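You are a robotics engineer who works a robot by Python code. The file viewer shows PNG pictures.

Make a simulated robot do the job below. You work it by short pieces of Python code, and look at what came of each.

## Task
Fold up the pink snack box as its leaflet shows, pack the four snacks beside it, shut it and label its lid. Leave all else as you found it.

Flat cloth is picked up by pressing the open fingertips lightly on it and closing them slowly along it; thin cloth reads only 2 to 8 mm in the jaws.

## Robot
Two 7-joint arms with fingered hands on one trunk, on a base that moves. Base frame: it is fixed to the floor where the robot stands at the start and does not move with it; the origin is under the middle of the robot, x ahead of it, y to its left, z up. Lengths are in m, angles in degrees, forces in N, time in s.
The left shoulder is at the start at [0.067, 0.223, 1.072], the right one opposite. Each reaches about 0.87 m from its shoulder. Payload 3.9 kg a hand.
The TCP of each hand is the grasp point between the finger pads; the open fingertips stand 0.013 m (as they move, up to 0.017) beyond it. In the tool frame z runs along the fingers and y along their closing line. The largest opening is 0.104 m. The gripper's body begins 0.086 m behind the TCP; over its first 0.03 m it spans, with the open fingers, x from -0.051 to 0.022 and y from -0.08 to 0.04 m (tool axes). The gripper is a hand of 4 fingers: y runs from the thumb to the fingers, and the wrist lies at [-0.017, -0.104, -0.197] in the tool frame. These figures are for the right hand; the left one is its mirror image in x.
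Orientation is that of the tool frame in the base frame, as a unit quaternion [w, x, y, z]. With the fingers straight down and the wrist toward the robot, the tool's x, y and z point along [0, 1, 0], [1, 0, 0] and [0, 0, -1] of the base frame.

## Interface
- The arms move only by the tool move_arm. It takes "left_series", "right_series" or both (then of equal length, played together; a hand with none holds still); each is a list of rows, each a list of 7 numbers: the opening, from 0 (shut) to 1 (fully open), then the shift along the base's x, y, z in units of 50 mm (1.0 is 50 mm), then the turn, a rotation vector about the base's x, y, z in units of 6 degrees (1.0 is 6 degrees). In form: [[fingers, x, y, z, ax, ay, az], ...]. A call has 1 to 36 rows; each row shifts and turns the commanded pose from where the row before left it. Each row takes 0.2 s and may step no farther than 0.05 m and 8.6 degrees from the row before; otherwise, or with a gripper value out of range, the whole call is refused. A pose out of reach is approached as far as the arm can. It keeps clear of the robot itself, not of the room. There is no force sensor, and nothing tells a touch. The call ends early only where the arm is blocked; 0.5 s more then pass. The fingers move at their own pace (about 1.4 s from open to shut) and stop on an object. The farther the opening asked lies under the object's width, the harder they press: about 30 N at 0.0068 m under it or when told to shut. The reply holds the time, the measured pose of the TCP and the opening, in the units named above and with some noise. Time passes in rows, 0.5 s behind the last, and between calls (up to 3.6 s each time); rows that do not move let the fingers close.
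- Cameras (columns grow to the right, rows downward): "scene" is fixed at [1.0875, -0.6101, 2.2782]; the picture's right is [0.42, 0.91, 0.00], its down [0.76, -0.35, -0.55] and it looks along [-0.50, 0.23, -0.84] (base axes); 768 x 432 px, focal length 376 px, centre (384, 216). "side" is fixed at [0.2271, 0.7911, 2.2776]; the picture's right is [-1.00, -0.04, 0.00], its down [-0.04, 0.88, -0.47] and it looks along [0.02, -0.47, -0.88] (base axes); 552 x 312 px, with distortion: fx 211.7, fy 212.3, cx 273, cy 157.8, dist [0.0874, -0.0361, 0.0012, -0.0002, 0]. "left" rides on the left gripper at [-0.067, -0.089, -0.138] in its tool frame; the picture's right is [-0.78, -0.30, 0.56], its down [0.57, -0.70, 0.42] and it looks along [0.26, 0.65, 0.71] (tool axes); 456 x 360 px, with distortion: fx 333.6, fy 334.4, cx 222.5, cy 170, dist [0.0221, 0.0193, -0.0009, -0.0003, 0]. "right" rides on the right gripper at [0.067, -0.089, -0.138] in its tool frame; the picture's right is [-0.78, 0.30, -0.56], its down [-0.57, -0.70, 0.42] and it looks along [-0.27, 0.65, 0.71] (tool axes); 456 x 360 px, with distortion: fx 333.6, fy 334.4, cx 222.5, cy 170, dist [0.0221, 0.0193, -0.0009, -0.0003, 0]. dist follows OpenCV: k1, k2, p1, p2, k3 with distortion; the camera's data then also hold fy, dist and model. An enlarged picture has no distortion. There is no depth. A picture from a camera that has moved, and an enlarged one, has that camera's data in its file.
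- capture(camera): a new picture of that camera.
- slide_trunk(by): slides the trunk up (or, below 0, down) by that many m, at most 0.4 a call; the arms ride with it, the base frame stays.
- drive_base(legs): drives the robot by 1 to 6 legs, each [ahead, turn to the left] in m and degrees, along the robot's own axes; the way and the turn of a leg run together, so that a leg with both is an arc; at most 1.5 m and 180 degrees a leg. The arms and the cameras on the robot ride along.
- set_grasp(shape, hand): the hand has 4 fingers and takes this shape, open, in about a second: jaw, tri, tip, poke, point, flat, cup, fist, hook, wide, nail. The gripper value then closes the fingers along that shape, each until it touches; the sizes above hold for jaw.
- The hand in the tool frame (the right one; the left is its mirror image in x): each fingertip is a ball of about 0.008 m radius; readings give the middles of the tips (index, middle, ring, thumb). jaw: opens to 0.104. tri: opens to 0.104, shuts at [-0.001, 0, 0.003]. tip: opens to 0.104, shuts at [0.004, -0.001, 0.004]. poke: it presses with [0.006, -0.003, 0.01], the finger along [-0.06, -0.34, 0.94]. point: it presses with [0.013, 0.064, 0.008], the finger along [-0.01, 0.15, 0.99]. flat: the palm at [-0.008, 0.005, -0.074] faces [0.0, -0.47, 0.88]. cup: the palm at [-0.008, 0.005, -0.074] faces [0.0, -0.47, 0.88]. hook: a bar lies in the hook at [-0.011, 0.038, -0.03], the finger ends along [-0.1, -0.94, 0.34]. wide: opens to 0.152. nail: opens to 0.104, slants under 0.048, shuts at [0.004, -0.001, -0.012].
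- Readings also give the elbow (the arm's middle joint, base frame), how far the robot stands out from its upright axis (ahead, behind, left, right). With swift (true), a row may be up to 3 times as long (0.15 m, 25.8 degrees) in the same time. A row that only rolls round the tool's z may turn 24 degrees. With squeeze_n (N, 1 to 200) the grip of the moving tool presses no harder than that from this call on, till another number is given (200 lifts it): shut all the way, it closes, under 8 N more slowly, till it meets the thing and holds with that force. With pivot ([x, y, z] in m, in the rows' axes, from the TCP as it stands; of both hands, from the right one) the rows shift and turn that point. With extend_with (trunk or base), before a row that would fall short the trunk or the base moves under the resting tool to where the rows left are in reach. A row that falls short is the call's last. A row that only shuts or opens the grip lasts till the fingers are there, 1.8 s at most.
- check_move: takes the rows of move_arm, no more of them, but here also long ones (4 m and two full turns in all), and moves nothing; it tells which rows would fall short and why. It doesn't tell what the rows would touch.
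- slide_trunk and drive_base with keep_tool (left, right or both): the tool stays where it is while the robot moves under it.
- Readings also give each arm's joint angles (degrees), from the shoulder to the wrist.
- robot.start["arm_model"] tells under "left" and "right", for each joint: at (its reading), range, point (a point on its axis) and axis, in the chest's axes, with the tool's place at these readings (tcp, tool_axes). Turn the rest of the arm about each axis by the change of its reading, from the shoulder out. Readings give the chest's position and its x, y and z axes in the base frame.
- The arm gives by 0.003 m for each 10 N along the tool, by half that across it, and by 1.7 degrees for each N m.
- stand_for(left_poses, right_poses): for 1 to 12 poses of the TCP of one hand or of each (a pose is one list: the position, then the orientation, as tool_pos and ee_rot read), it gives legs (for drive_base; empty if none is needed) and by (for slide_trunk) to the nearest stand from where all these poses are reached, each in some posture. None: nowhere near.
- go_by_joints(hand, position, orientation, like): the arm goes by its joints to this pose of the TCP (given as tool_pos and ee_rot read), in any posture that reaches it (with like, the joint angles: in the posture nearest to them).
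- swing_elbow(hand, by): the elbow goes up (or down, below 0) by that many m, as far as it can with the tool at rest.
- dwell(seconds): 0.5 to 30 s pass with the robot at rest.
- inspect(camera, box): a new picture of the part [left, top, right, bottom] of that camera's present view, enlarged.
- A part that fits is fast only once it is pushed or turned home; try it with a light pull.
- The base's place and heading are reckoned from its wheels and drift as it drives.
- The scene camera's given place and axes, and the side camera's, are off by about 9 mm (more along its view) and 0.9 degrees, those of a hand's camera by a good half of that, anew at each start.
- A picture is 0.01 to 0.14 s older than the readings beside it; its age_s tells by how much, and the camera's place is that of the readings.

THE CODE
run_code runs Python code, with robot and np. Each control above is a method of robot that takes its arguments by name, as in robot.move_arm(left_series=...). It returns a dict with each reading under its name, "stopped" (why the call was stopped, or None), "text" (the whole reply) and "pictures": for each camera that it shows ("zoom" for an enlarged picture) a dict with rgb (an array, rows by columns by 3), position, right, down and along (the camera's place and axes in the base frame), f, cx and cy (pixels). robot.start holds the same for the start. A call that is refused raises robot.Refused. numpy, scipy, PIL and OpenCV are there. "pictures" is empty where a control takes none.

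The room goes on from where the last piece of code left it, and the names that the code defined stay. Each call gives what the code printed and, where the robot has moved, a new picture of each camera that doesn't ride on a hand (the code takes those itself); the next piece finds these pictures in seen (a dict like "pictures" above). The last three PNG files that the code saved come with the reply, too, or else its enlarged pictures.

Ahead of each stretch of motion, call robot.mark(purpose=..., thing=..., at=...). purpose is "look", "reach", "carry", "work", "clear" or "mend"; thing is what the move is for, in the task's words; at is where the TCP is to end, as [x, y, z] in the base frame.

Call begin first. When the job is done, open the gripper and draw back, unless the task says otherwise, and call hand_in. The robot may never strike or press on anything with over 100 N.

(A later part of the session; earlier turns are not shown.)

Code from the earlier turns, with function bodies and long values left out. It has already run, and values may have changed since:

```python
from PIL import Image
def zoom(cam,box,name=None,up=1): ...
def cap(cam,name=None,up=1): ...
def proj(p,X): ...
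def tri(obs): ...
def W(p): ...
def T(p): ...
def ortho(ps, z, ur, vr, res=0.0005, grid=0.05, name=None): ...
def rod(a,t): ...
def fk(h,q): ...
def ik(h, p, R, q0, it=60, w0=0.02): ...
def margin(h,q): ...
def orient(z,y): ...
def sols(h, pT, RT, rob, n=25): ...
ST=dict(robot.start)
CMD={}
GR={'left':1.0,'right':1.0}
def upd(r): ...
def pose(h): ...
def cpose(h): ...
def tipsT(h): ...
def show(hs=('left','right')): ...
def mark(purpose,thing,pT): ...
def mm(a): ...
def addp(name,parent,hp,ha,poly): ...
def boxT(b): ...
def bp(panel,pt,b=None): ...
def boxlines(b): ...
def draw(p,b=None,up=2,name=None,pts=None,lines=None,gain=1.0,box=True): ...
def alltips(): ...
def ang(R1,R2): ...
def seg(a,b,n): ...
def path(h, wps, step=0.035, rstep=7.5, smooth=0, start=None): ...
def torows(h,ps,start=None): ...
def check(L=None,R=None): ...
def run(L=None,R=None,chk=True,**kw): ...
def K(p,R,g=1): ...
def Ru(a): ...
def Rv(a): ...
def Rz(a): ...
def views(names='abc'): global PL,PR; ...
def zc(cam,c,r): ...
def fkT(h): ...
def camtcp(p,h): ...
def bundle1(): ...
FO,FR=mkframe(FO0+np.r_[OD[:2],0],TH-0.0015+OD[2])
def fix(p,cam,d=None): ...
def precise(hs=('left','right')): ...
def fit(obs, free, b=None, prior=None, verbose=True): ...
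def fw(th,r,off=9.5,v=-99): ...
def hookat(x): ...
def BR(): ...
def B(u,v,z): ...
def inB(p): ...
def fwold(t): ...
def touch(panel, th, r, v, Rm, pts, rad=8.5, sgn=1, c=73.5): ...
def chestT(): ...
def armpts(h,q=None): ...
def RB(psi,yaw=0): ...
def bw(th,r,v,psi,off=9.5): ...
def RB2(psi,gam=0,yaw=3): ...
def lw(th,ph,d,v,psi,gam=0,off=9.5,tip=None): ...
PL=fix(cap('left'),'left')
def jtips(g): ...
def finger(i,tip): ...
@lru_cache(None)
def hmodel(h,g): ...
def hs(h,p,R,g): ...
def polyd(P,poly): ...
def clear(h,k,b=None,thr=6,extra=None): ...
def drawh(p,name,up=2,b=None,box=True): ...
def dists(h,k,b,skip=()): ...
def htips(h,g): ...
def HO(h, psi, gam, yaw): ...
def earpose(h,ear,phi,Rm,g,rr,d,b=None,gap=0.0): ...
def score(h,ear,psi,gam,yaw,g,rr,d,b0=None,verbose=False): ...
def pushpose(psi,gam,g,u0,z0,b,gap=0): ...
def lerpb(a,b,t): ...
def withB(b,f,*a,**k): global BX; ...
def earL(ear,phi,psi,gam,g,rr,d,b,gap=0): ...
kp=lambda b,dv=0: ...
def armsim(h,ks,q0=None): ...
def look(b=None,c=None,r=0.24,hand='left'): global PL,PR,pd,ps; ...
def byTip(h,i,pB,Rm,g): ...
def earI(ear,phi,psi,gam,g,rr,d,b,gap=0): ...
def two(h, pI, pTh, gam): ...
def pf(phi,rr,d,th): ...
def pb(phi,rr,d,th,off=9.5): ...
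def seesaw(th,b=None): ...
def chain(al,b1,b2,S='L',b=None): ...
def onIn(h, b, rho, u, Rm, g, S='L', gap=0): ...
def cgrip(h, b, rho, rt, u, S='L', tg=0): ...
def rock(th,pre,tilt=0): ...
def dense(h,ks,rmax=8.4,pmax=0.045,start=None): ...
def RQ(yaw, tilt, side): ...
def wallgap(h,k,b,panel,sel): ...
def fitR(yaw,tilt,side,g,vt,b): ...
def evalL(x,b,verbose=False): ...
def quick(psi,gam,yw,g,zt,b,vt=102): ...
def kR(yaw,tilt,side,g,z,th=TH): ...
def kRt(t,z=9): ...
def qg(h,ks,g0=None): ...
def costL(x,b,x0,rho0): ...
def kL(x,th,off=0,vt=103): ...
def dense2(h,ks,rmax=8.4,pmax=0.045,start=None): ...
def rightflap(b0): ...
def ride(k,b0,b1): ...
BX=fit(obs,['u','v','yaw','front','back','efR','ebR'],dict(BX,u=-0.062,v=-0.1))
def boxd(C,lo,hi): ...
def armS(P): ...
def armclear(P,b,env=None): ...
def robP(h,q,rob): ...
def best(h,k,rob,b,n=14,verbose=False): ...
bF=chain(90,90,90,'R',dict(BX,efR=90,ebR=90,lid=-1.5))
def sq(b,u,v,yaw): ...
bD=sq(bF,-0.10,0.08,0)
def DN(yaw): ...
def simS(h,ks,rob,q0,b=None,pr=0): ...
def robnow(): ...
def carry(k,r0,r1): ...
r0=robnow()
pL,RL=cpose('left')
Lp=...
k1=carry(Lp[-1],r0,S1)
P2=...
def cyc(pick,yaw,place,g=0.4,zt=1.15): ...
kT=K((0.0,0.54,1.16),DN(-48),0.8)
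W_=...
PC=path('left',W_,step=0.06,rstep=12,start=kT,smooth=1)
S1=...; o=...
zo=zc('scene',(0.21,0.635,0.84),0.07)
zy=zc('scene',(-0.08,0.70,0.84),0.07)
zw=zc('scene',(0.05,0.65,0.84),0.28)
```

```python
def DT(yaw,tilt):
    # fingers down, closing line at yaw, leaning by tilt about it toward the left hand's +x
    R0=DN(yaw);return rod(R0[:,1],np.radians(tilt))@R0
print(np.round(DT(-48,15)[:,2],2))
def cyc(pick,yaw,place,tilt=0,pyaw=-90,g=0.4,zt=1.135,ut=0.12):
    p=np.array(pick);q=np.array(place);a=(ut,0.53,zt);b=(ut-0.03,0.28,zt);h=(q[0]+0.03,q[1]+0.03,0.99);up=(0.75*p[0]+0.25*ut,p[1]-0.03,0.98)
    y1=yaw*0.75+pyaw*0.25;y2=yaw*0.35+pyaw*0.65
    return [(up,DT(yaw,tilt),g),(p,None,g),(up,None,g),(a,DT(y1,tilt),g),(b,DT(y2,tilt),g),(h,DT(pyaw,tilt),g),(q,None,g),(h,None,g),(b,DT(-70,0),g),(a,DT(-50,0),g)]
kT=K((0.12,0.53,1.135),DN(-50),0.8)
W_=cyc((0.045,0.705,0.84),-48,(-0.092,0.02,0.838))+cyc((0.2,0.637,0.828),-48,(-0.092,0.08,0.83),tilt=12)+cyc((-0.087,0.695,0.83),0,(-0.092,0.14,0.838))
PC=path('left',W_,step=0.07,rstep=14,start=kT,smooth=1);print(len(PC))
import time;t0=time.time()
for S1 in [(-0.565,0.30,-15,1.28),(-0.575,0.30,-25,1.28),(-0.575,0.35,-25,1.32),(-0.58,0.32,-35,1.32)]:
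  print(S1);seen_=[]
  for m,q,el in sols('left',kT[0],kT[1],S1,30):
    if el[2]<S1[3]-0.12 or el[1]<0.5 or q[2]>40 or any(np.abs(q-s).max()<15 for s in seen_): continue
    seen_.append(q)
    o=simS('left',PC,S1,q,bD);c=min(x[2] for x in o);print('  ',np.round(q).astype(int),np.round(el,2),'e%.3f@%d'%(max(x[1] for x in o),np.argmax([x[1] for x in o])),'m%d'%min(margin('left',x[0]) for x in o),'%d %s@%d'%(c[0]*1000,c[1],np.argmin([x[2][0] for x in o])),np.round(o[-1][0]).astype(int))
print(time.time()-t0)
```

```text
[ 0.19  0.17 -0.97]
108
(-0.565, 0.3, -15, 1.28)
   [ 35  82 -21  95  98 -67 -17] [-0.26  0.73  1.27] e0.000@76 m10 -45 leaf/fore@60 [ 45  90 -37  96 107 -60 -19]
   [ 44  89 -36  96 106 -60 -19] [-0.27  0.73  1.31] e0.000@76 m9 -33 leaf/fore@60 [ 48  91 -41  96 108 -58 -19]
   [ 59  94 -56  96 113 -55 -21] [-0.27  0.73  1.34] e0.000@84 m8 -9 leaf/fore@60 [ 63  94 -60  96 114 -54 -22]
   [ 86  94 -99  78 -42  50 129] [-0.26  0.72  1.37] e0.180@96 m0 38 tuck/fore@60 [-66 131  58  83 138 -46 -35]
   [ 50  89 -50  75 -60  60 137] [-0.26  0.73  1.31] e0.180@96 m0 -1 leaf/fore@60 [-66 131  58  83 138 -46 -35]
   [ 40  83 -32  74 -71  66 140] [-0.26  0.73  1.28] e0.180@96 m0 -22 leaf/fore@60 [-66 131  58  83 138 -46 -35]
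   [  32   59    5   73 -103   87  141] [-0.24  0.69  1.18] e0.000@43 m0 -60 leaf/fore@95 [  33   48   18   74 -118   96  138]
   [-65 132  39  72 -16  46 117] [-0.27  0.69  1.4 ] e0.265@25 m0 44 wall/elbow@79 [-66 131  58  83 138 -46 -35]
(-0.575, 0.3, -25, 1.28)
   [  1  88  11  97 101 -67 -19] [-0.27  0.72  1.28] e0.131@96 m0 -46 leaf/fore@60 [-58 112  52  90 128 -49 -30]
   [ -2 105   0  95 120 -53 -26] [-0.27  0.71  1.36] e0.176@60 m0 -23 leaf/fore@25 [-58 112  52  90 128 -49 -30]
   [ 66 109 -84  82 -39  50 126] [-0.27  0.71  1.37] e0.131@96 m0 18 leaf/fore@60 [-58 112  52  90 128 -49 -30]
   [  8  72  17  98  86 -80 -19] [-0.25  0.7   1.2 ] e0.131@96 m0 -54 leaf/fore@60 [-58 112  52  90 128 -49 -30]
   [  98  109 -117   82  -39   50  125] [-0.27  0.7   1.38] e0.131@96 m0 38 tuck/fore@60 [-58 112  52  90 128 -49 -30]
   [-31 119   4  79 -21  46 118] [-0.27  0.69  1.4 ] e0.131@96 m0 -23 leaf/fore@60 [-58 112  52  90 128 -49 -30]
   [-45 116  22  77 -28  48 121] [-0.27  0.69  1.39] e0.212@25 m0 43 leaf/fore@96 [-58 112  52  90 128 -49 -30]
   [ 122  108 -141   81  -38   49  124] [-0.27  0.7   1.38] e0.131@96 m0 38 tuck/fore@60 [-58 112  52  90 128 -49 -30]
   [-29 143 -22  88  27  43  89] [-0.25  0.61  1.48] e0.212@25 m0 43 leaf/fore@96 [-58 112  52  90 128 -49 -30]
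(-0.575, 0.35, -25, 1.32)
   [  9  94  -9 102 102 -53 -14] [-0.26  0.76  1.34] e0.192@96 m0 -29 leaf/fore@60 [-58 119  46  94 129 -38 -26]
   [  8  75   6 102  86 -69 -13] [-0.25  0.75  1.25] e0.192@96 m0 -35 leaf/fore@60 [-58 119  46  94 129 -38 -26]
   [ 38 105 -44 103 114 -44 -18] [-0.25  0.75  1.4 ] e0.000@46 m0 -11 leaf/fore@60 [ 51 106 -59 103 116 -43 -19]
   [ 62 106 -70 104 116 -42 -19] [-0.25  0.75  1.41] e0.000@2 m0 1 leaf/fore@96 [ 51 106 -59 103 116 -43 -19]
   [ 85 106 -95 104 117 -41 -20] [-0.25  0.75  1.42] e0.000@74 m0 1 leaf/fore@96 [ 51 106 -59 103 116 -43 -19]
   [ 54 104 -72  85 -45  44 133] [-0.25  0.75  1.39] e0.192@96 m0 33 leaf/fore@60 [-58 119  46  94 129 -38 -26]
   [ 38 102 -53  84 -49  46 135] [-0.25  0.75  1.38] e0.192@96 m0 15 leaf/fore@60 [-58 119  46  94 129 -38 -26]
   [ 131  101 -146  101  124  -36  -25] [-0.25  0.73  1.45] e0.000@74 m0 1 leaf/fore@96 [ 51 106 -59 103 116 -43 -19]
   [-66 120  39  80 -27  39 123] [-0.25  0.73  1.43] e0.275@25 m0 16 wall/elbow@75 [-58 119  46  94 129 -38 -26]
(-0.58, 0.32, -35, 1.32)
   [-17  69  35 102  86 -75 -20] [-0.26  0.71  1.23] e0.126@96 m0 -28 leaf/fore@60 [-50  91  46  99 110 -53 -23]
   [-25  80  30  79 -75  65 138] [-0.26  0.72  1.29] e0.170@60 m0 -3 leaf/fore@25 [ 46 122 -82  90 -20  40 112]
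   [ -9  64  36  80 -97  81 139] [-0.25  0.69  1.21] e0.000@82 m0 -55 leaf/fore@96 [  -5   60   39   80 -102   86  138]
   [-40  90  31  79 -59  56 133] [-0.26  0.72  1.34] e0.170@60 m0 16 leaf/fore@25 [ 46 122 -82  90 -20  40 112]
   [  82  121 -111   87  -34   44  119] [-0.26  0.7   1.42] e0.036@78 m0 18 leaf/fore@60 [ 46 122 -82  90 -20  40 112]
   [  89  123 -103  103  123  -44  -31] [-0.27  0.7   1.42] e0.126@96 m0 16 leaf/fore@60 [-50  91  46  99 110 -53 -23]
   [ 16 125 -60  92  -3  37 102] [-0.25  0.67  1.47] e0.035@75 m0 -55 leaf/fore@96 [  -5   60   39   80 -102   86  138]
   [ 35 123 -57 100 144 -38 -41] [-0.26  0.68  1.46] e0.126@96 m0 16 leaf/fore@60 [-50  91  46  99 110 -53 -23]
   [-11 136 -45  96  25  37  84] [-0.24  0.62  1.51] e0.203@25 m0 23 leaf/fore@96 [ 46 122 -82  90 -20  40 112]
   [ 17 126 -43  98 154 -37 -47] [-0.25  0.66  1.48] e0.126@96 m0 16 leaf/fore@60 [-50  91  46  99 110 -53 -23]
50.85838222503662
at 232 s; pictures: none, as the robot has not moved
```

```python
def family(h,k,rob,q0,n=40,step=6):
    Rb=rod([0,0,1],np.radians(rob[2]));o=np.array([rob[0],rob[1],rob[3]]);p=Rb.T@(k[0]-o);R=Rb.T@k[1]
    q0,e=ik(h,p,R,q0);out=[q0]
    for sg in(1,-1):
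        q=q0.copy();prev=None
        for _ in range(n):
            pp,RR_,P,Ax=fk(h,q);J=np.vstack([np.cross(Ax,pp-P).T,0.3*Ax.T]);nv=np.linalg.svd(J)[2][-1]
            nv=nv*(sg*np.sign(nv[2]) if prev is None else np.sign(nv@prev));prev=nv
            q,e=ik(h,p,R,q+nv*step)
            if e>1e-3 or margin(h,q)<1: break
            out=out+[q] if sg>0 else [q]+out
    return out
t0=time.time()
for S1 in [(-0.548,0.27,0,1.25),(-0.56,0.26,-10,1.26),(-0.57,0.26,-20,1.28),(-0.57,0.21,-20,1.24)]:
  print(S1);Fm=family('left',kT,S1,[59,94,-56,96,113,-55,-21],step=16,n=8)
  for q in Fm:
    if q[2]>-55: continue
    o=simS('left',PC,S1,q,bD);c=min(x[2] for x in o);print('  ',np.round(q).astype(int),np.round(robP('left',q,S1)[3],2),'e%.3f@%d'%(max(x[1] for x in o),np.argmax([x[1] for x in o])),'m%d'%min(margin('left',x[0]) for x in o),'%d %s@%d'%(c[0]*1000,c[1],np.argmin([x[2][0] for x in o])),np.round(o[-1][0]).astype(int))
print(time.time()-t0)
```

```text
(-0.548, 0.27, 0, 1.25)
   [ 122   65 -130   78  157  -46  -47] [-0.27  0.64  1.43] e0.000@43 m0 35 tuck/fore@60 [101  74 -98  83 130 -52 -31]
   [ 116   68 -121   80  148  -47  -41] [-0.27  0.66  1.41] e0.000@43 m0 35 tuck/fore@60 [101  74 -98  83 130 -52 -31]
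   [ 110   71 -111   81  139  -49  -36] [-0.28  0.68  1.39] e0.000@43 m0 33 tuck/fore@60 [101  74 -98  83 130 -52 -31]
   [ 103   73 -100   83  131  -51  -32] [-0.28  0.69  1.38] e0.000@56 m6 31 tuck/fore@60 [ 99  74 -95  83 128 -52 -30]
   [ 95  74 -89  84 124 -54 -29] [-0.28  0.7   1.35] e0.000@47 m8 38 tuck/fore@60 [100  74 -95  83 128 -52 -30]
   [ 87  74 -78  85 118 -57 -26] [-0.28  0.71  1.33] e0.000@63 m19 25 leaf/fore@60 [ 96  74 -91  84 125 -54 -29]
   [ 79  73 -66  85 112 -61 -24] [-0.27  0.71  1.31] e0.000@82 m18 3 leaf/fore@60 [ 86  74 -77  85 117 -58 -26]
   [ 71  71 -55  85 106 -65 -22] [-0.27  0.71  1.28] e0.000@82 m18 -17 leaf/fore@60 [ 75  72 -61  85 109 -63 -23]
(-0.56, 0.26, -10, 1.26)
   [ 129   77 -143   82  158  -45  -50] [-0.27  0.63  1.44] e0.164@96 m0 31 tuck/fore@60 [-66 137  59  74 145 -51 -42]
   [ 124   82 -134   84  148  -46  -44] [-0.27  0.65  1.43] e0.164@96 m0 31 tuck/fore@60 [-66 137  59  74 145 -51 -42]
   [ 118   85 -124   86  141  -47  -40] [-0.27  0.66  1.41] e0.164@96 m0 31 tuck/fore@60 [-66 137  59  74 145 -51 -42]
   [ 110   88 -113   87  134  -49  -36] [-0.28  0.68  1.39] e0.164@96 m0 31 tuck/fore@60 [-66 137  59  74 145 -51 -42]
   [ 101   90 -102   88  129  -51  -33] [-0.28  0.68  1.38] e0.164@96 m0 36 leaf/fore@96 [-66 137  59  74 145 -51 -42]
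   [ 91  90 -90  89 125 -54 -31] [-0.28  0.69  1.36] e0.164@96 m0 36 leaf/fore@96 [-66 137  59  74 145 -51 -42]
   [ 82  90 -78  89 121 -56 -29] [-0.28  0.69  1.35] e0.164@96 m0 22 leaf/fore@60 [-66 137  59  74 145 -51 -42]
   [ 72  89 -66  90 117 -58 -27] [-0.28  0.7   1.33] e0.164@96 m0 3 leaf/fore@60 [-66 137  59  74 145 -51 -42]
(-0.57, 0.26, -20, 1.28)
   [ 127  101 -137   91  134  -48  -39] [-0.27  0.67  1.41] e0.020@78 m0 4 leaf/fore@60 [ 59 103 -73  76 -41  55 124]
   [ 117  103 -125   92  131  -49  -37] [-0.28  0.67  1.4 ] e0.020@78 m0 4 leaf/fore@60 [ 59 103 -73  76 -41  55 124]
   [ 107  104 -114   93  129  -50  -36] [-0.28  0.67  1.39] e0.020@78 m0 4 leaf/fore@60 [ 59 103 -73  76 -41  55 124]
   [  96  105 -102   93  127  -51  -35] [-0.28  0.68  1.39] e0.020@78 m0 4 leaf/fore@60 [ 59 103 -73  76 -41  55 124]
   [ 85 105 -90  93 127 -51 -34] [-0.28  0.68  1.38] e0.020@78 m0 4 leaf/fore@60 [ 59 103 -73  76 -41  55 124]
   [ 75 105 -79  93 126 -52 -33] [-0.28  0.68  1.37] e0.020@78 m0 3 leaf/fore@60 [ 59 103 -73  76 -41  55 124]
   [ 64 105 -67  93 125 -53 -33] [-0.28  0.68  1.37] e0.020@78 m0 3 leaf/fore@60 [ 59 103 -73  76 -41  55 124]
   [ 53 104 -55  93 124 -54 -32] [-0.28  0.68  1.36] e0.020@78 m0 -6 leaf/fore@60 [ 59 103 -73  76 -41  55 124]
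(-0.57, 0.21, -20, 1.24)
   [ 130  104 -135   83  134  -58  -44] [-0.28  0.62  1.36] e0.069@96 m0 -5 leaf/fore@60 [-58 118  52  75 139 -59 -45]
   [ 120  105 -123   84  132  -59  -42] [-0.28  0.63  1.36] e0.069@96 m0 -5 leaf/fore@60 [-58 118  52  75 139 -59 -45]
   [ 109  106 -111   85  131  -60  -41] [-0.29  0.63  1.35] e0.069@96 m0 -5 leaf/fore@60 [-58 118  52  75 139 -59 -45]
   [  98  106 -100   85  131  -60  -41] [-0.29  0.63  1.35] e0.069@96 m0 -5 leaf/fore@60 [-58 118  52  75 139 -59 -45]
   [ 87 107 -88  85 130 -61 -40] [-0.29  0.63  1.34] e0.069@96 m0 -5 leaf/fore@60 [-58 118  52  75 139 -59 -45]
   [ 76 107 -76  85 130 -61 -40] [-0.29  0.63  1.34] e0.069@96 m0 -7 leaf/fore@60 [-58 118  52  75 139 -59 -45]
   [ 65 106 -65  85 129 -62 -39] [-0.29  0.63  1.34] e0.069@96 m0 -7 leaf/fore@60 [-58 118  52  75 139 -59 -45]
24.025082111358643
at 232 s; pictures: none, as the robot has not moved
```

```python
S1=(-0.548,0.27,0,1.25);kT=K((0.12,0.53,1.15),DN(-50),0.8)
qT=family('left',kT,S1,[95,74,-89,84,124,-54,-29],n=0)[0];print(np.round(qT))
kT0=carry(kT,S1,r0);print(kT0[0])
pL,RL=cpose('left')
Lp=path('left',[(pL+[0,0,0.02],RL,1,0.02),(pL+[0.02,0.015,0.115],RL,1)],step=0.035,smooth=1)
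for i,k in enumerate(Lp): print(i,np.round(k[0],3),clear('left',k,bF,thr=12))
o=simS('left',Lp,r0,ST['left_joint angles'],bF);qa=o[-1][0]
def fkT(h,q,rob):
    Rb=Rz(rob[2]);p,Rm,_,_=fk(h,q);return K(np.array([rob[0],rob[1],rob[3]])+Rb@p,Rb@Rm,GR[h])
for t in np.linspace(0,1,9):
    q=qa+(qT-qa)*t;k=fkT('left',q,r0);print(round(t,2),np.round(k[0],3),clear('left',k,bF,thr=25,extra=(*pose('right'),0)),armclear(robP('left',q,r0),bF))
# slide
pR,RRm=cpose('right');kR=K(pR+[0,0,0.0052],RRm,0)
ts=[0.04,0.14,0.28,0.43,0.58,0.73,0.87,0.96,1]
SL=[ride(kR,bF,lerpb(bF,bD,t)) for t in ts]
o=simS('right',SL,r0,ST['right_joint angles'],[lerpb(bF,bD,t) for t in ts],pr=2)
print([armclear(robP('left',qT,r0),lerpb(bF,bD,t)) for t in (0,.5,1)])
print(min(np.linalg.norm(a[:3]-c[:3])-a[3]-c[3] for a in armS(robP('left',qT,r0))[0] for c in armS(robP('right',o[-1][0],r0))[0]))
```

```text
[ 96.  74. -88.  83. 125. -56. -28.]
[0.084  0.1115 1.1039]
0 [-0.059 -0.003  0.863] ['base/midtip 10', 'lid/cam 10', 'tuck/cam 11', 'dustL/cam 11', 'BOARD/midtip 12']
1 [-0.054  0.001  0.891] []
2 [-0.048  0.006  0.923] []
3 [-0.041  0.011  0.955] []
0.0 [-0.041  0.011  0.955] [] (np.float64(0.08143274122560765), 'tuck/fore')
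0.12 [-0.031  0.004  0.96 ] [] (np.float64(0.09322802681574821), 'tuck/fore')
0.25 [-0.019  0.004  0.967] [] (np.float64(0.110280014076336), 'tuck/fore')
0.38 [-0.007  0.011  0.978] [] (np.float64(0.12736494818894084), 'leaf/elbow')
0.5 [0.009 0.022 0.993] [] (np.float64(0.14246658985278912), 'leaf/elbow')
0.62 [0.026 0.038 1.012] [] (np.float64(0.1610064496799646), 'leaf/elbow')
0.75 [0.045 0.058 1.037] [] (np.float64(0.18131130082455746), 'leaf/elbow')
0.88 [0.065 0.083 1.068] [] (np.float64(0.20210039684510295), 'leaf/elbow')
1.0 [0.084 0.111 1.104] [] (np.float64(0.2205681700952048), 'leaf/fore')
0 [-0.06 -0.21  0.85] [ 113   31 -141   88 -155  -29 -105] e0.000 m5 84 dustR/fore [-0.22 -0.39  1.33]
2 [-0.07 -0.16  0.85] [ 114   26 -139   87 -154  -26 -102] e0.000 m7 84 dustR/fore [-0.22 -0.36  1.33]
4 [-0.08 -0.11  0.85] [ 115   19 -137   84 -152  -24  -98] e0.000 m10 84 dustR/fore [-0.22 -0.32  1.33]
6 [-0.09 -0.06  0.85] [ 117   12 -135   80 -151  -24  -93] e0.000 m12 84 dustR/fore [-0.23 -0.28  1.32]
8 [-0.09 -0.03  0.85] [ 117    8 -134   78 -151  -24  -91] e0.000 m12 84 dustR/fore [-0.24 -0.27  1.32]
[(np.float64(0.2205681700952048), 'leaf/fore'), (np.float64(0.2205681700952048), 'leaf/fore'), (np.float64(0.18341206113470038), 'tuck/fore')]
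0.3372721524840212
at 232 s; pictures: none, as the robot has not moved
```

```python
from scipy.spatial.transform import Rotation as Rot
def R2q(Rm):
    x,y,z,w=Rot.from_matrix(Rm).as_quat();return [float(w),float(x),float(y),float(z)]
def gbj(h,k,like):
    r=upd(robot.go_by_joints(hand=h,position=[float(x) for x in W(k[0])],orientation=R2q(FR@k[1]),like=[float(x) for x in like]))
    CMD[h]=(W(k[0]),FR@k[1]);return r
mark('clear','pink snack box',kT0[0])
run(Lp,[kR]*len(Lp))
r=gbj('left',kT0,qT);print(r['stopped']);show()
```

```text
None
t 235.9 stopped None robot [0.1648, 0.0657, 22.0] chest [0.1632, 0.0662, 1.2027]
left jaw p [0.0844 0.1125 1.104 ] err mm [0.4 1.  0.1] rot err [-0.   0.1 -0. ] w 0.0946 q [91.1, 75.3, -81.2, 84.8, 120.4, -57.7, -25.9] elb [-0.31  0.29  1.3 ]
   tips [[113.3, 59.9, 1103.0], [131.7, 73.5, 1099.3], [150.1, 89.2, 1104.2], [45.9, 157.7, 1103.3]]
right jaw p [-0.0623 -0.2148  0.8457] err mm [-0.1 -0.2  0.4] rot err [ 0.1 -0.  -0.1] w 0.0093 q [113.3, 32.6, -141.6, 88.7, -154.9, -28.7, -106.3] elb [-0.22 -0.39  1.34]
   tips [[-69.2, -203.4, 842.8], [-50.7, -203.8, 843.4], [-30.9, -204.3, 845.9], [-62.2, -224.6, 843.7]]
at 236 s; pictures: scene, side
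```

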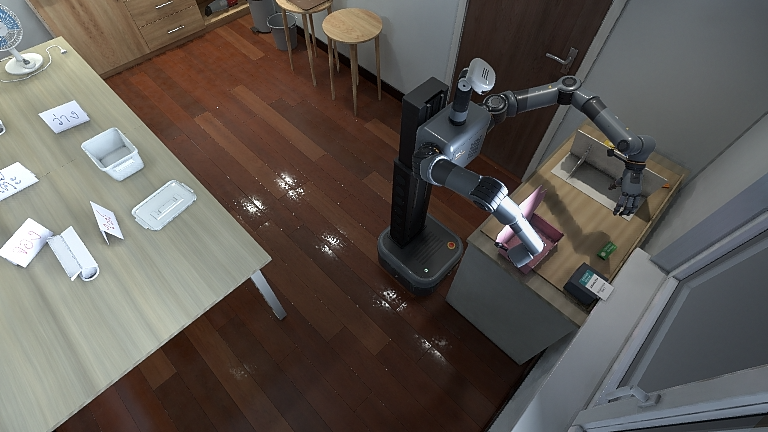

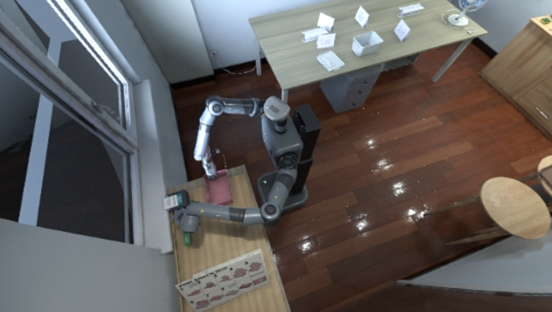

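```python
look(bF,hand='left',c=B(0,0,60),r=0.2)
PLlab=PL
print(proj(PL,W(np.array([[0.23,-0.1,0.886],[0.292,-0.066,0.886],[0.2,0.13,0.83]]))))
```

```text
[[269.3367 122.3918]
 [228.8073 144.4133]
 [268.1767 298.0359]]
at 238 s; pictures: a.png, b.png, c.png
```

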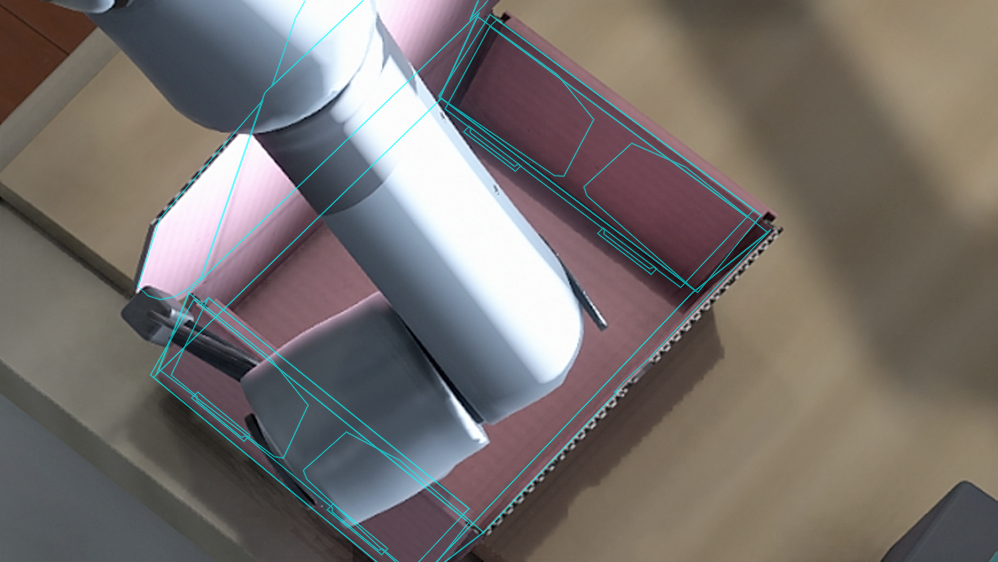

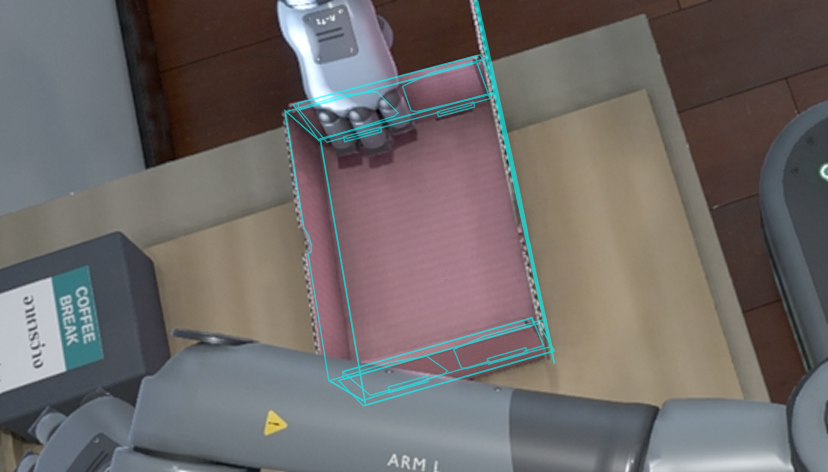

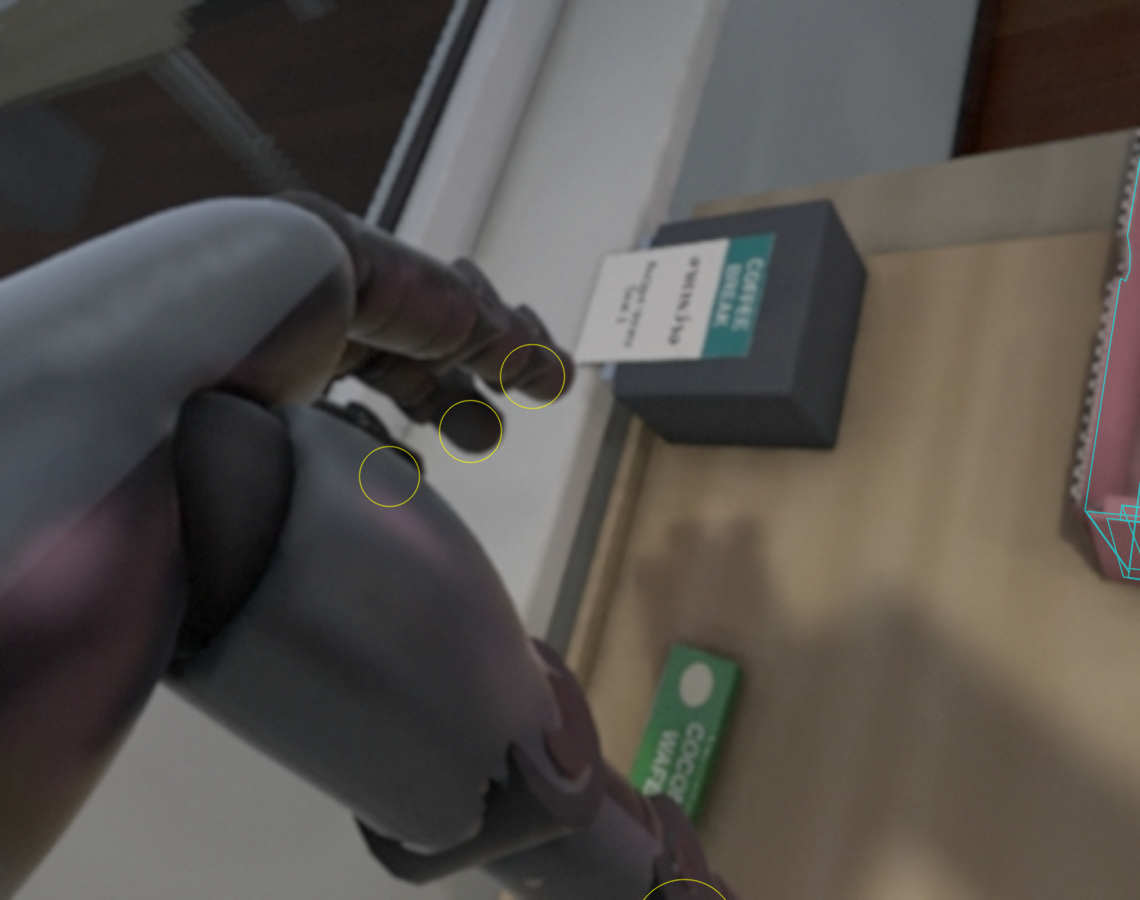

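```python
ZL1=fix(zoom('left',[205,70,355,190]),'left');Image.fromarray(np.clip(255*(ZL1['rgb']/255.)**(1/1.4),0,255).astype(np.uint8)).resize((ZL1['rgb'].shape[1]*2,ZL1['rgb'].shape[0]*2),Image.LANCZOS).save('zl1.png')
ZW1=fix(zoom('left',[225,245,325,335]),'left')
mark('carry','pink snack box',SL[-1][0])
run(None,SL+[K(SL[-1][0]+[0,0,-0.001],SL[-1][1],0)]);show(['right'])
BX=dict(bD)
ps=zc('scene',B(0,0,60),0.2);pd=zc('side',B(0,0,60),0.2)
draw(ps,BX,name='a.png',up=1.3,gain=1.3);draw(pd,BX,name='b.png',up=1.5,gain=1.3)
```

```text
t 242.8 stopped None robot [0.1648, 0.0657, 22.0] chest [0.1638, 0.0656, 1.2027]
right jaw p [-0.0925 -0.0322  0.8458] err mm [-0.5 -0.5  1.5] rot err [ 0.2 -0.2 -0.4] w 0.0085 q [117.8, 8.4, -134.1, 78.8, -150.7, -22.8, -91.2] elb [-0.23 -0.27  1.32]
   tips [[-99.9, -21.1, 842.9], [-81.0, -23.2, 844.7], [-62.6, -23.2, 847.4], [-93.1, -41.8, 844.0]]
at 243 s; pictures: scene, side, zl1.png, a.png, b.png
```

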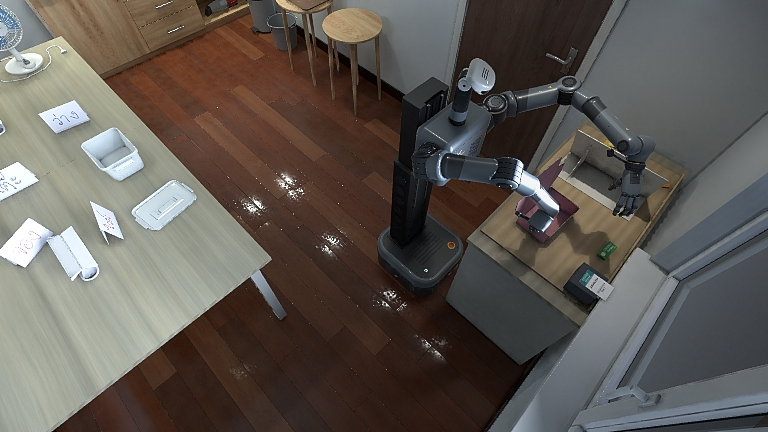

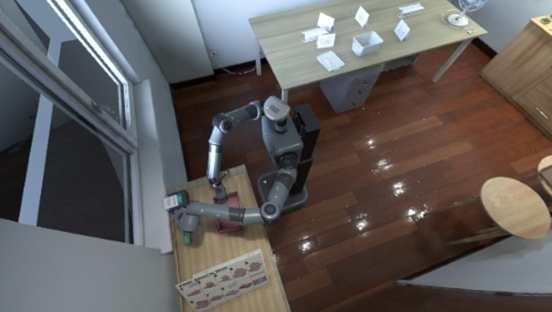

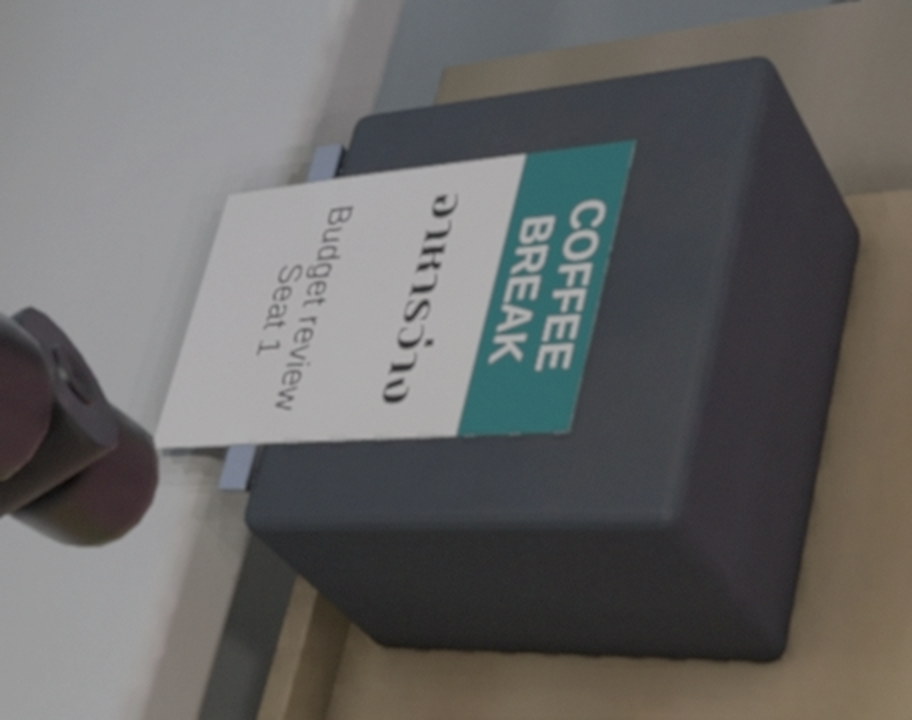

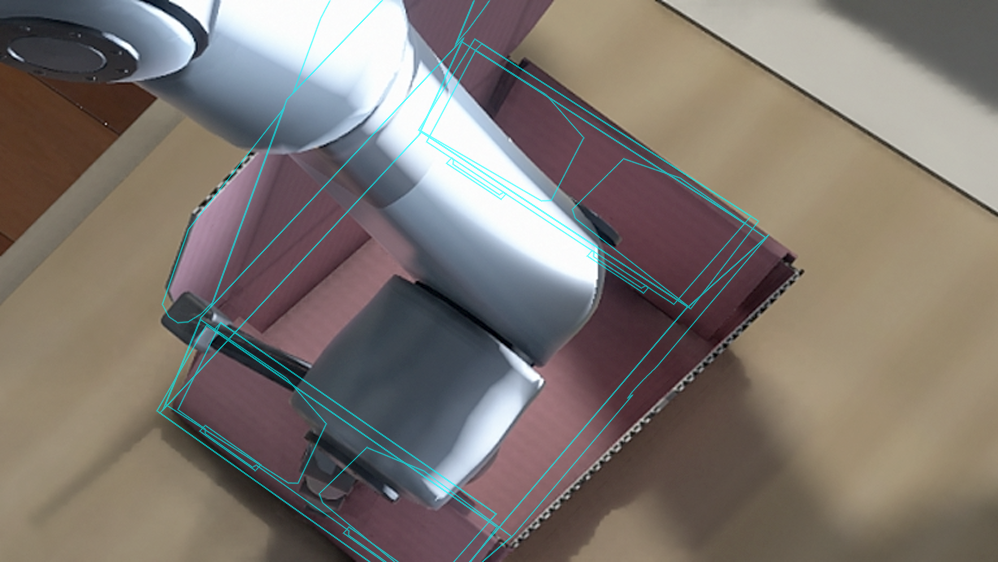

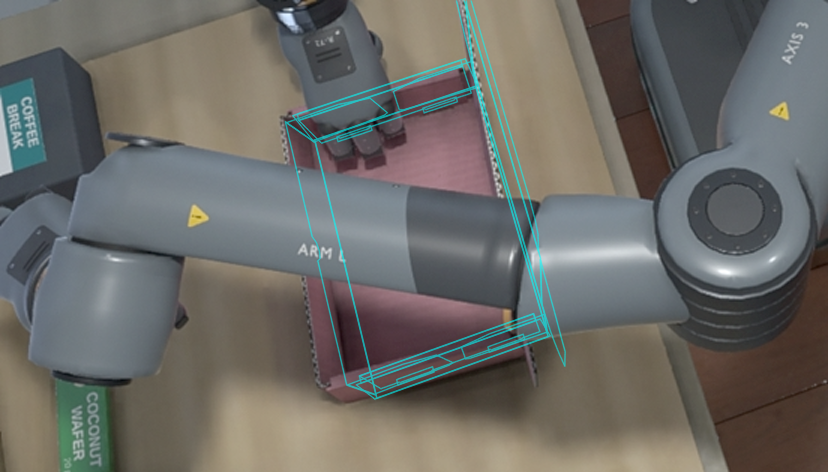

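```python
obs=[(ps,'front',(146.5,113),(801,270),1.3),(ps,'sideL',(-75.2,189.3),(526,59),1.3),(ps,'sideL',(75.2,189.3),(795,258),1.3),(ps,'front',(146.5,-113),(508,545),1.3),
(pd,'front',(146.5,113),(319,386),1.5),(pd,'front',(146.5,-113),(282,116),1.5),(pd,'sideR',(75.2,-189.3),(290,109),1.5)]
b1=fit(obs,['u','v','yaw','front','sideL','sideR'],BX,prior={'front':4,'sideL':3,'sideR':3})
PR=fix(cap('right'),'right');draw(PR,b1,name='c.png',up=2.5,gain=1.3)
draw(ps,b1,name='a.png',up=1.3,gain=1.3);draw(pd,b1,name='b.png',up=1.5,gain=1.3)
```

```text
{'u': np.float64(-87.5), 'v': np.float64(81.2), 'yaw': np.float64(-5.2), 'front': np.float64(83.9), 'sideL': np.float64(90.5), 'sideR': np.float64(89.3)} res mm [0.8 1.  0.2 0.6 0.8 0.8 1. ]
at 245 s; pictures: c.png, a.png, b.png
```

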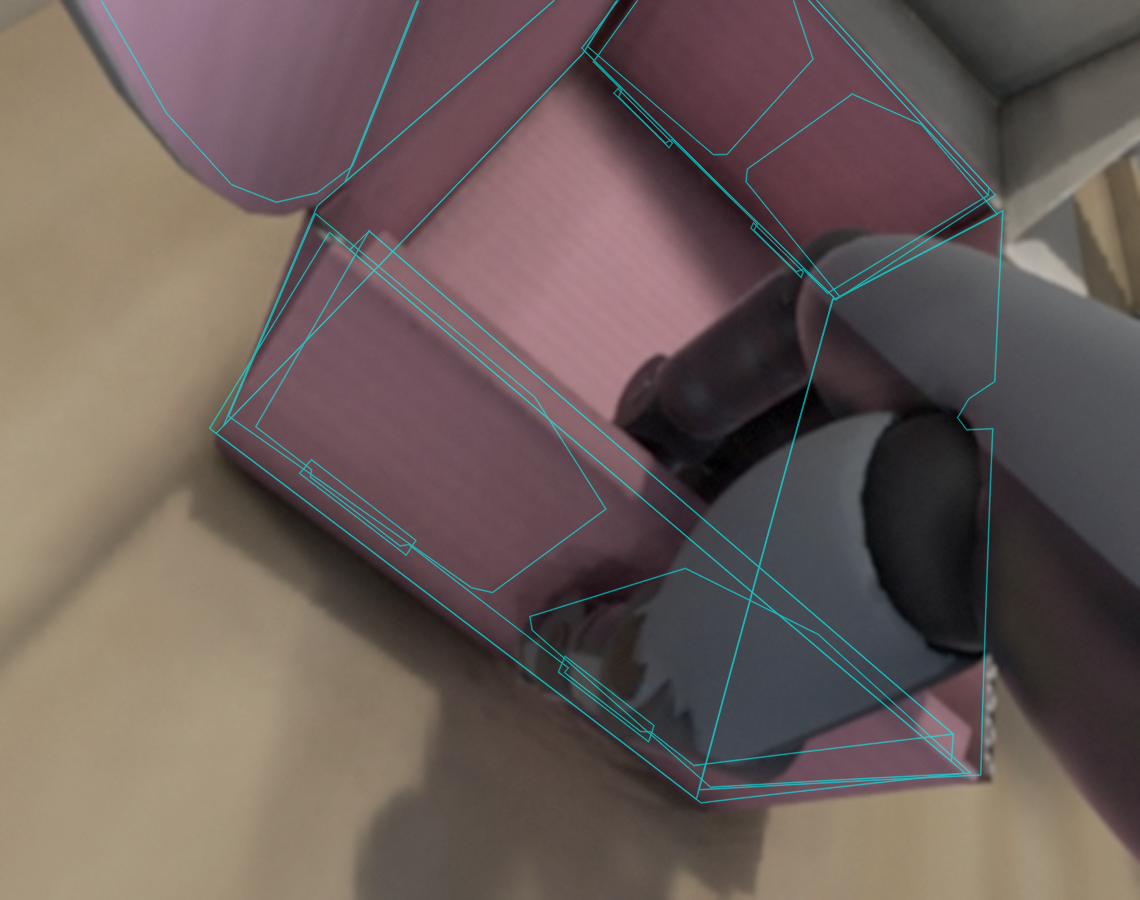

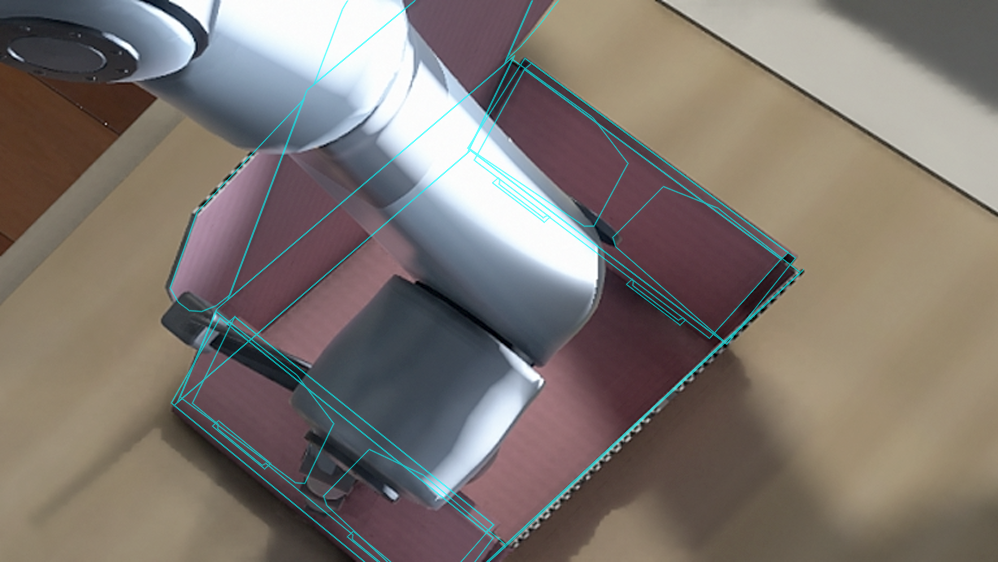

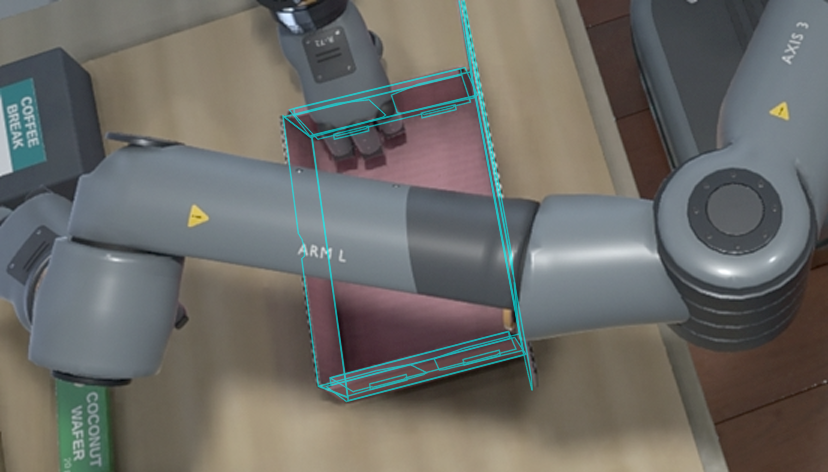

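```python
BX=dict(b1,sideL=90,sideR=90)
def dustpinch(h,b,s=98,d=42,g=0.0,beta=0):
    S='L' if h=='left' else 'R';sv=1 if S=='L' else -1;R,t=boxT(b)['dust'+S]
    p=R@np.array([-(146.7+s),sv*(104.5+d),0])/1000+t
    z=R@np.array([np.cos(np.radians(beta)),-sv*np.sin(np.radians(beta)),0]);y=R@np.array([0,0,1.])
    return K(p,orient(z,y),g)
def closing(b0):
    out=[]
    for th in np.linspace(0,92,8): out.append(dict(b0,dustL=th,dustR=th))
    for l in np.linspace(0,45,7)[1:]: out.append(dict(b0,dustL=92,dustR=92,lid=l,back=min(88,85+l/10)))
    return out
for yaw,u0 in((-5.2,-0.0875),(2,-0.102)):
  b=dict(BX,yaw=yaw,u=u0);print('yaw',yaw)
  for vv in(-62,0,62):
    k=withB(b,lambda:K(B(8,vv,20),HO('left',0,90,0),0.6))
    o=simS('left',path('left',[((0.09,0.28,1.14),DN(-76),.4),(k[0]+[0.03,0.03,0.16],k[1],.4),(k[0],None,.4)],start=kT,step=0.05,smooth=1),S1,qT,b);print('  place',vv,np.round(o[-1][0]),min(x[2] for x in o),max(x[1] for x in o)>1e-3)
  C_=closing(b)
  for rob in (S1,(-0.548,0.27,0,1.33),(-0.584,0.1,0,1.3)):
   for h,q0 in(('left',[100,30,-110,80,130,-30,-30]),('right',[100,20,-110,80,-130,-30,-90])):
    ks=[dustpinch(h,c) for c in C_][::-1];bs=C_[::-1];bestr=None
    for m,q,el in sols(h,ks[0][0],ks[0][1],rob,8):
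        o=simS(h,ks,rob,q,bs)
        if max(x[1] for x in o)>2e-3: continue
        r_=(round(min(x[2] for x in o)[0]*1000),min(x[2] for x in o)[1],round(min(margin(h,x[0]) for x in o)),np.round(o[0][0]).tolist(),np.round(o[-1][0]).tolist())
        if bestr is None or min(r_[0],50)+min(r_[2],15)>min(bestr[0],50)+min(bestr[2],15): bestr=r_
    print('  close',rob,h,bestr)
```

```text
yaw -5.2
  place -62 [  84.    2. -100.   67.  108.  -27.  -26.] (np.float64(0.04080301748953915), 'tuck/fore') False
  place 0 [  84.   14. -103.   80.  105.  -24.  -25.] (np.float64(0.03411928770480127), 'leaf/fore') False
  place 62 [  83.   25. -104.   89.  104.  -23.  -28.] (np.float64(0.010491191584659228), 'leaf/fore') False
  close (-0.548, 0.27, 0, 1.25) left (43, 'leaf/fore', 0, [87.0, -6.0, -132.0, 13.0, -164.0, -94.0, -61.0], [108.0, 35.0, -100.0, 127.0, -128.0, 77.0, -60.0])
  close (-0.548, 0.27, 0, 1.25) right None
  close (-0.548, 0.27, 0, 1.33) left None
  close (-0.548, 0.27, 0, 1.33) right (82, 'tuck/fore', 0, [40.0, 37.0, -27.0, 49.0, 96.0, -112.0, -63.0], [-47.0, 50.0, -4.0, 144.0, 5.0, -49.0, 45.0])
  close (-0.584, 0.1, 0, 1.3) left None
  close (-0.584, 0.1, 0, 1.3) right (98, 'tuck/fore', 1, [44.0, 22.0, -24.0, 55.0, 90.0, -107.0, -45.0], [-23.0, 15.0, -35.0, 141.0, -25.0, -79.0, 33.0])
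yaw 2
  place -62 [  90.    3. -110.   74.   99.  -17.   -3.] (np.float64(0.06028764372162875), 'tuck/fore') False
  place 0 [  93.   13. -117.   88.   87.   -9.    9.] (np.float64(0.060576329761563866), 'leaf/fore') False
  place 62 [  89.   25. -116.   98.   74.  -10.   14.] (np.float64(0.0218016310303933), 'leaf/fore') False
  close (-0.548, 0.27, 0, 1.25) left (35, 'leaf/fore', 0, [98.0, 11.0, -127.0, 50.0, -164.0, -72.0, -63.0], [124.0, 22.0, -106.0, 125.0, -115.0, 73.0, -43.0])
  close (-0.548, 0.27, 0, 1.25) right None
  close (-0.548, 0.27, 0, 1.33) left (27, 'leaf/fore', 9, [79.0, 8.0, -138.0, 38.0, 18.0, 73.0, 101.0], [84.0, 26.0, -115.0, 133.0, 26.0, -95.0, 140.0])
  close (-0.548, 0.27, 0, 1.33) right (78, 'tuck/fore', 1, [45.0, 38.0, -39.0, 45.0, 102.0, -112.0, -69.0], [-46.0, 44.0, 2.0, 143.0, 19.0, -48.0, 25.0])
  close (-0.584, 0.1, 0, 1.3) left (50, 'leaf/fore', 0, [87.0, 19.0, -137.0, 38.0, -164.0, -86.0, -76.0], [85.0, 69.0, -102.0, 143.0, -151.0, 76.0, -70.0])
  close (-0.584, 0.1, 0, 1.3) right None
at 245 s; pictures: none, as the robot has not moved
```

```python
z2=zc('scene',(0.23,-0.10,0.87),0.11);z3=zc('side',(0.23,-0.10,0.87),0.11)
def px(p,up): return (np.array(p,float)+0.5)/up-0.5
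LP={'freeL':((854,380),(355,442),(157,447)),'freeR':((708,597),(329,234),(227,194)),'topL':((420,73),(704,327),(570,432)),'topR':((269,278),(668,122),(636,140)),
'barL':((783,286),(437,452),(220,489)),'barR':((584,561),(400,176),(318,146))}
LC={}
for n,(a,b_,c) in LP.items():
    X,e=tri([(z2,px(a,1.5)),(z3,px(b_,2)),(ZL1,px(c,2))]);LC[n]=T(X);X2,e2=tri([(z2,px(a,1.5)),(z3,px(b_,2))]);print(n,np.round(T(X)*1000,1),e,np.round(T(X2)*1000,1))
print(np.linalg.norm(LC['freeL']-LC['freeR']),np.linalg.norm(LC['freeL']-LC['topL']))
zs1=zc('scene',(0.33,0.03,0.87),0.25);zs2=zc('side',(0.33,0.03,0.87),0.25)
Image.fromarray(zs1['rgb']).resize((1152,648),Image.LANCZOS).save('a.png');Image.fromarray(zs2['rgb']).resize((1104,624),Image.LANCZOS).save('b.png')
```

```text
freeL [291.5 -66.4 885.2] [0.0007, 0.0007, 0.001] [291.6 -66.6 886.3]
freeR [ 292.  -141.9  885.6] [0.0002, 0.0003, 0.0001] [ 292.  -141.9  885.6]
topL [177.3 -66.4 886. ] [0.0008, 0.0007, 0.0006] [177.4 -66.7 886.7]
topR [ 177.6 -142.5  886.2] [0.0006, 0.0005, 0.0006] [ 177.8 -142.7  886.9]
barL [267.9 -54.6 884.1] [0.0009, 0.0009, 0.0004] [267.8 -54.8 884.6]
barR [ 267.  -154.2  885.4] [0.0001, 0.0005, 0.0005] [ 266.8 -154.5  885.8]
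0.07545718423596016 0.1141876506065129
at 247 s; pictures: a.png, b.png
```

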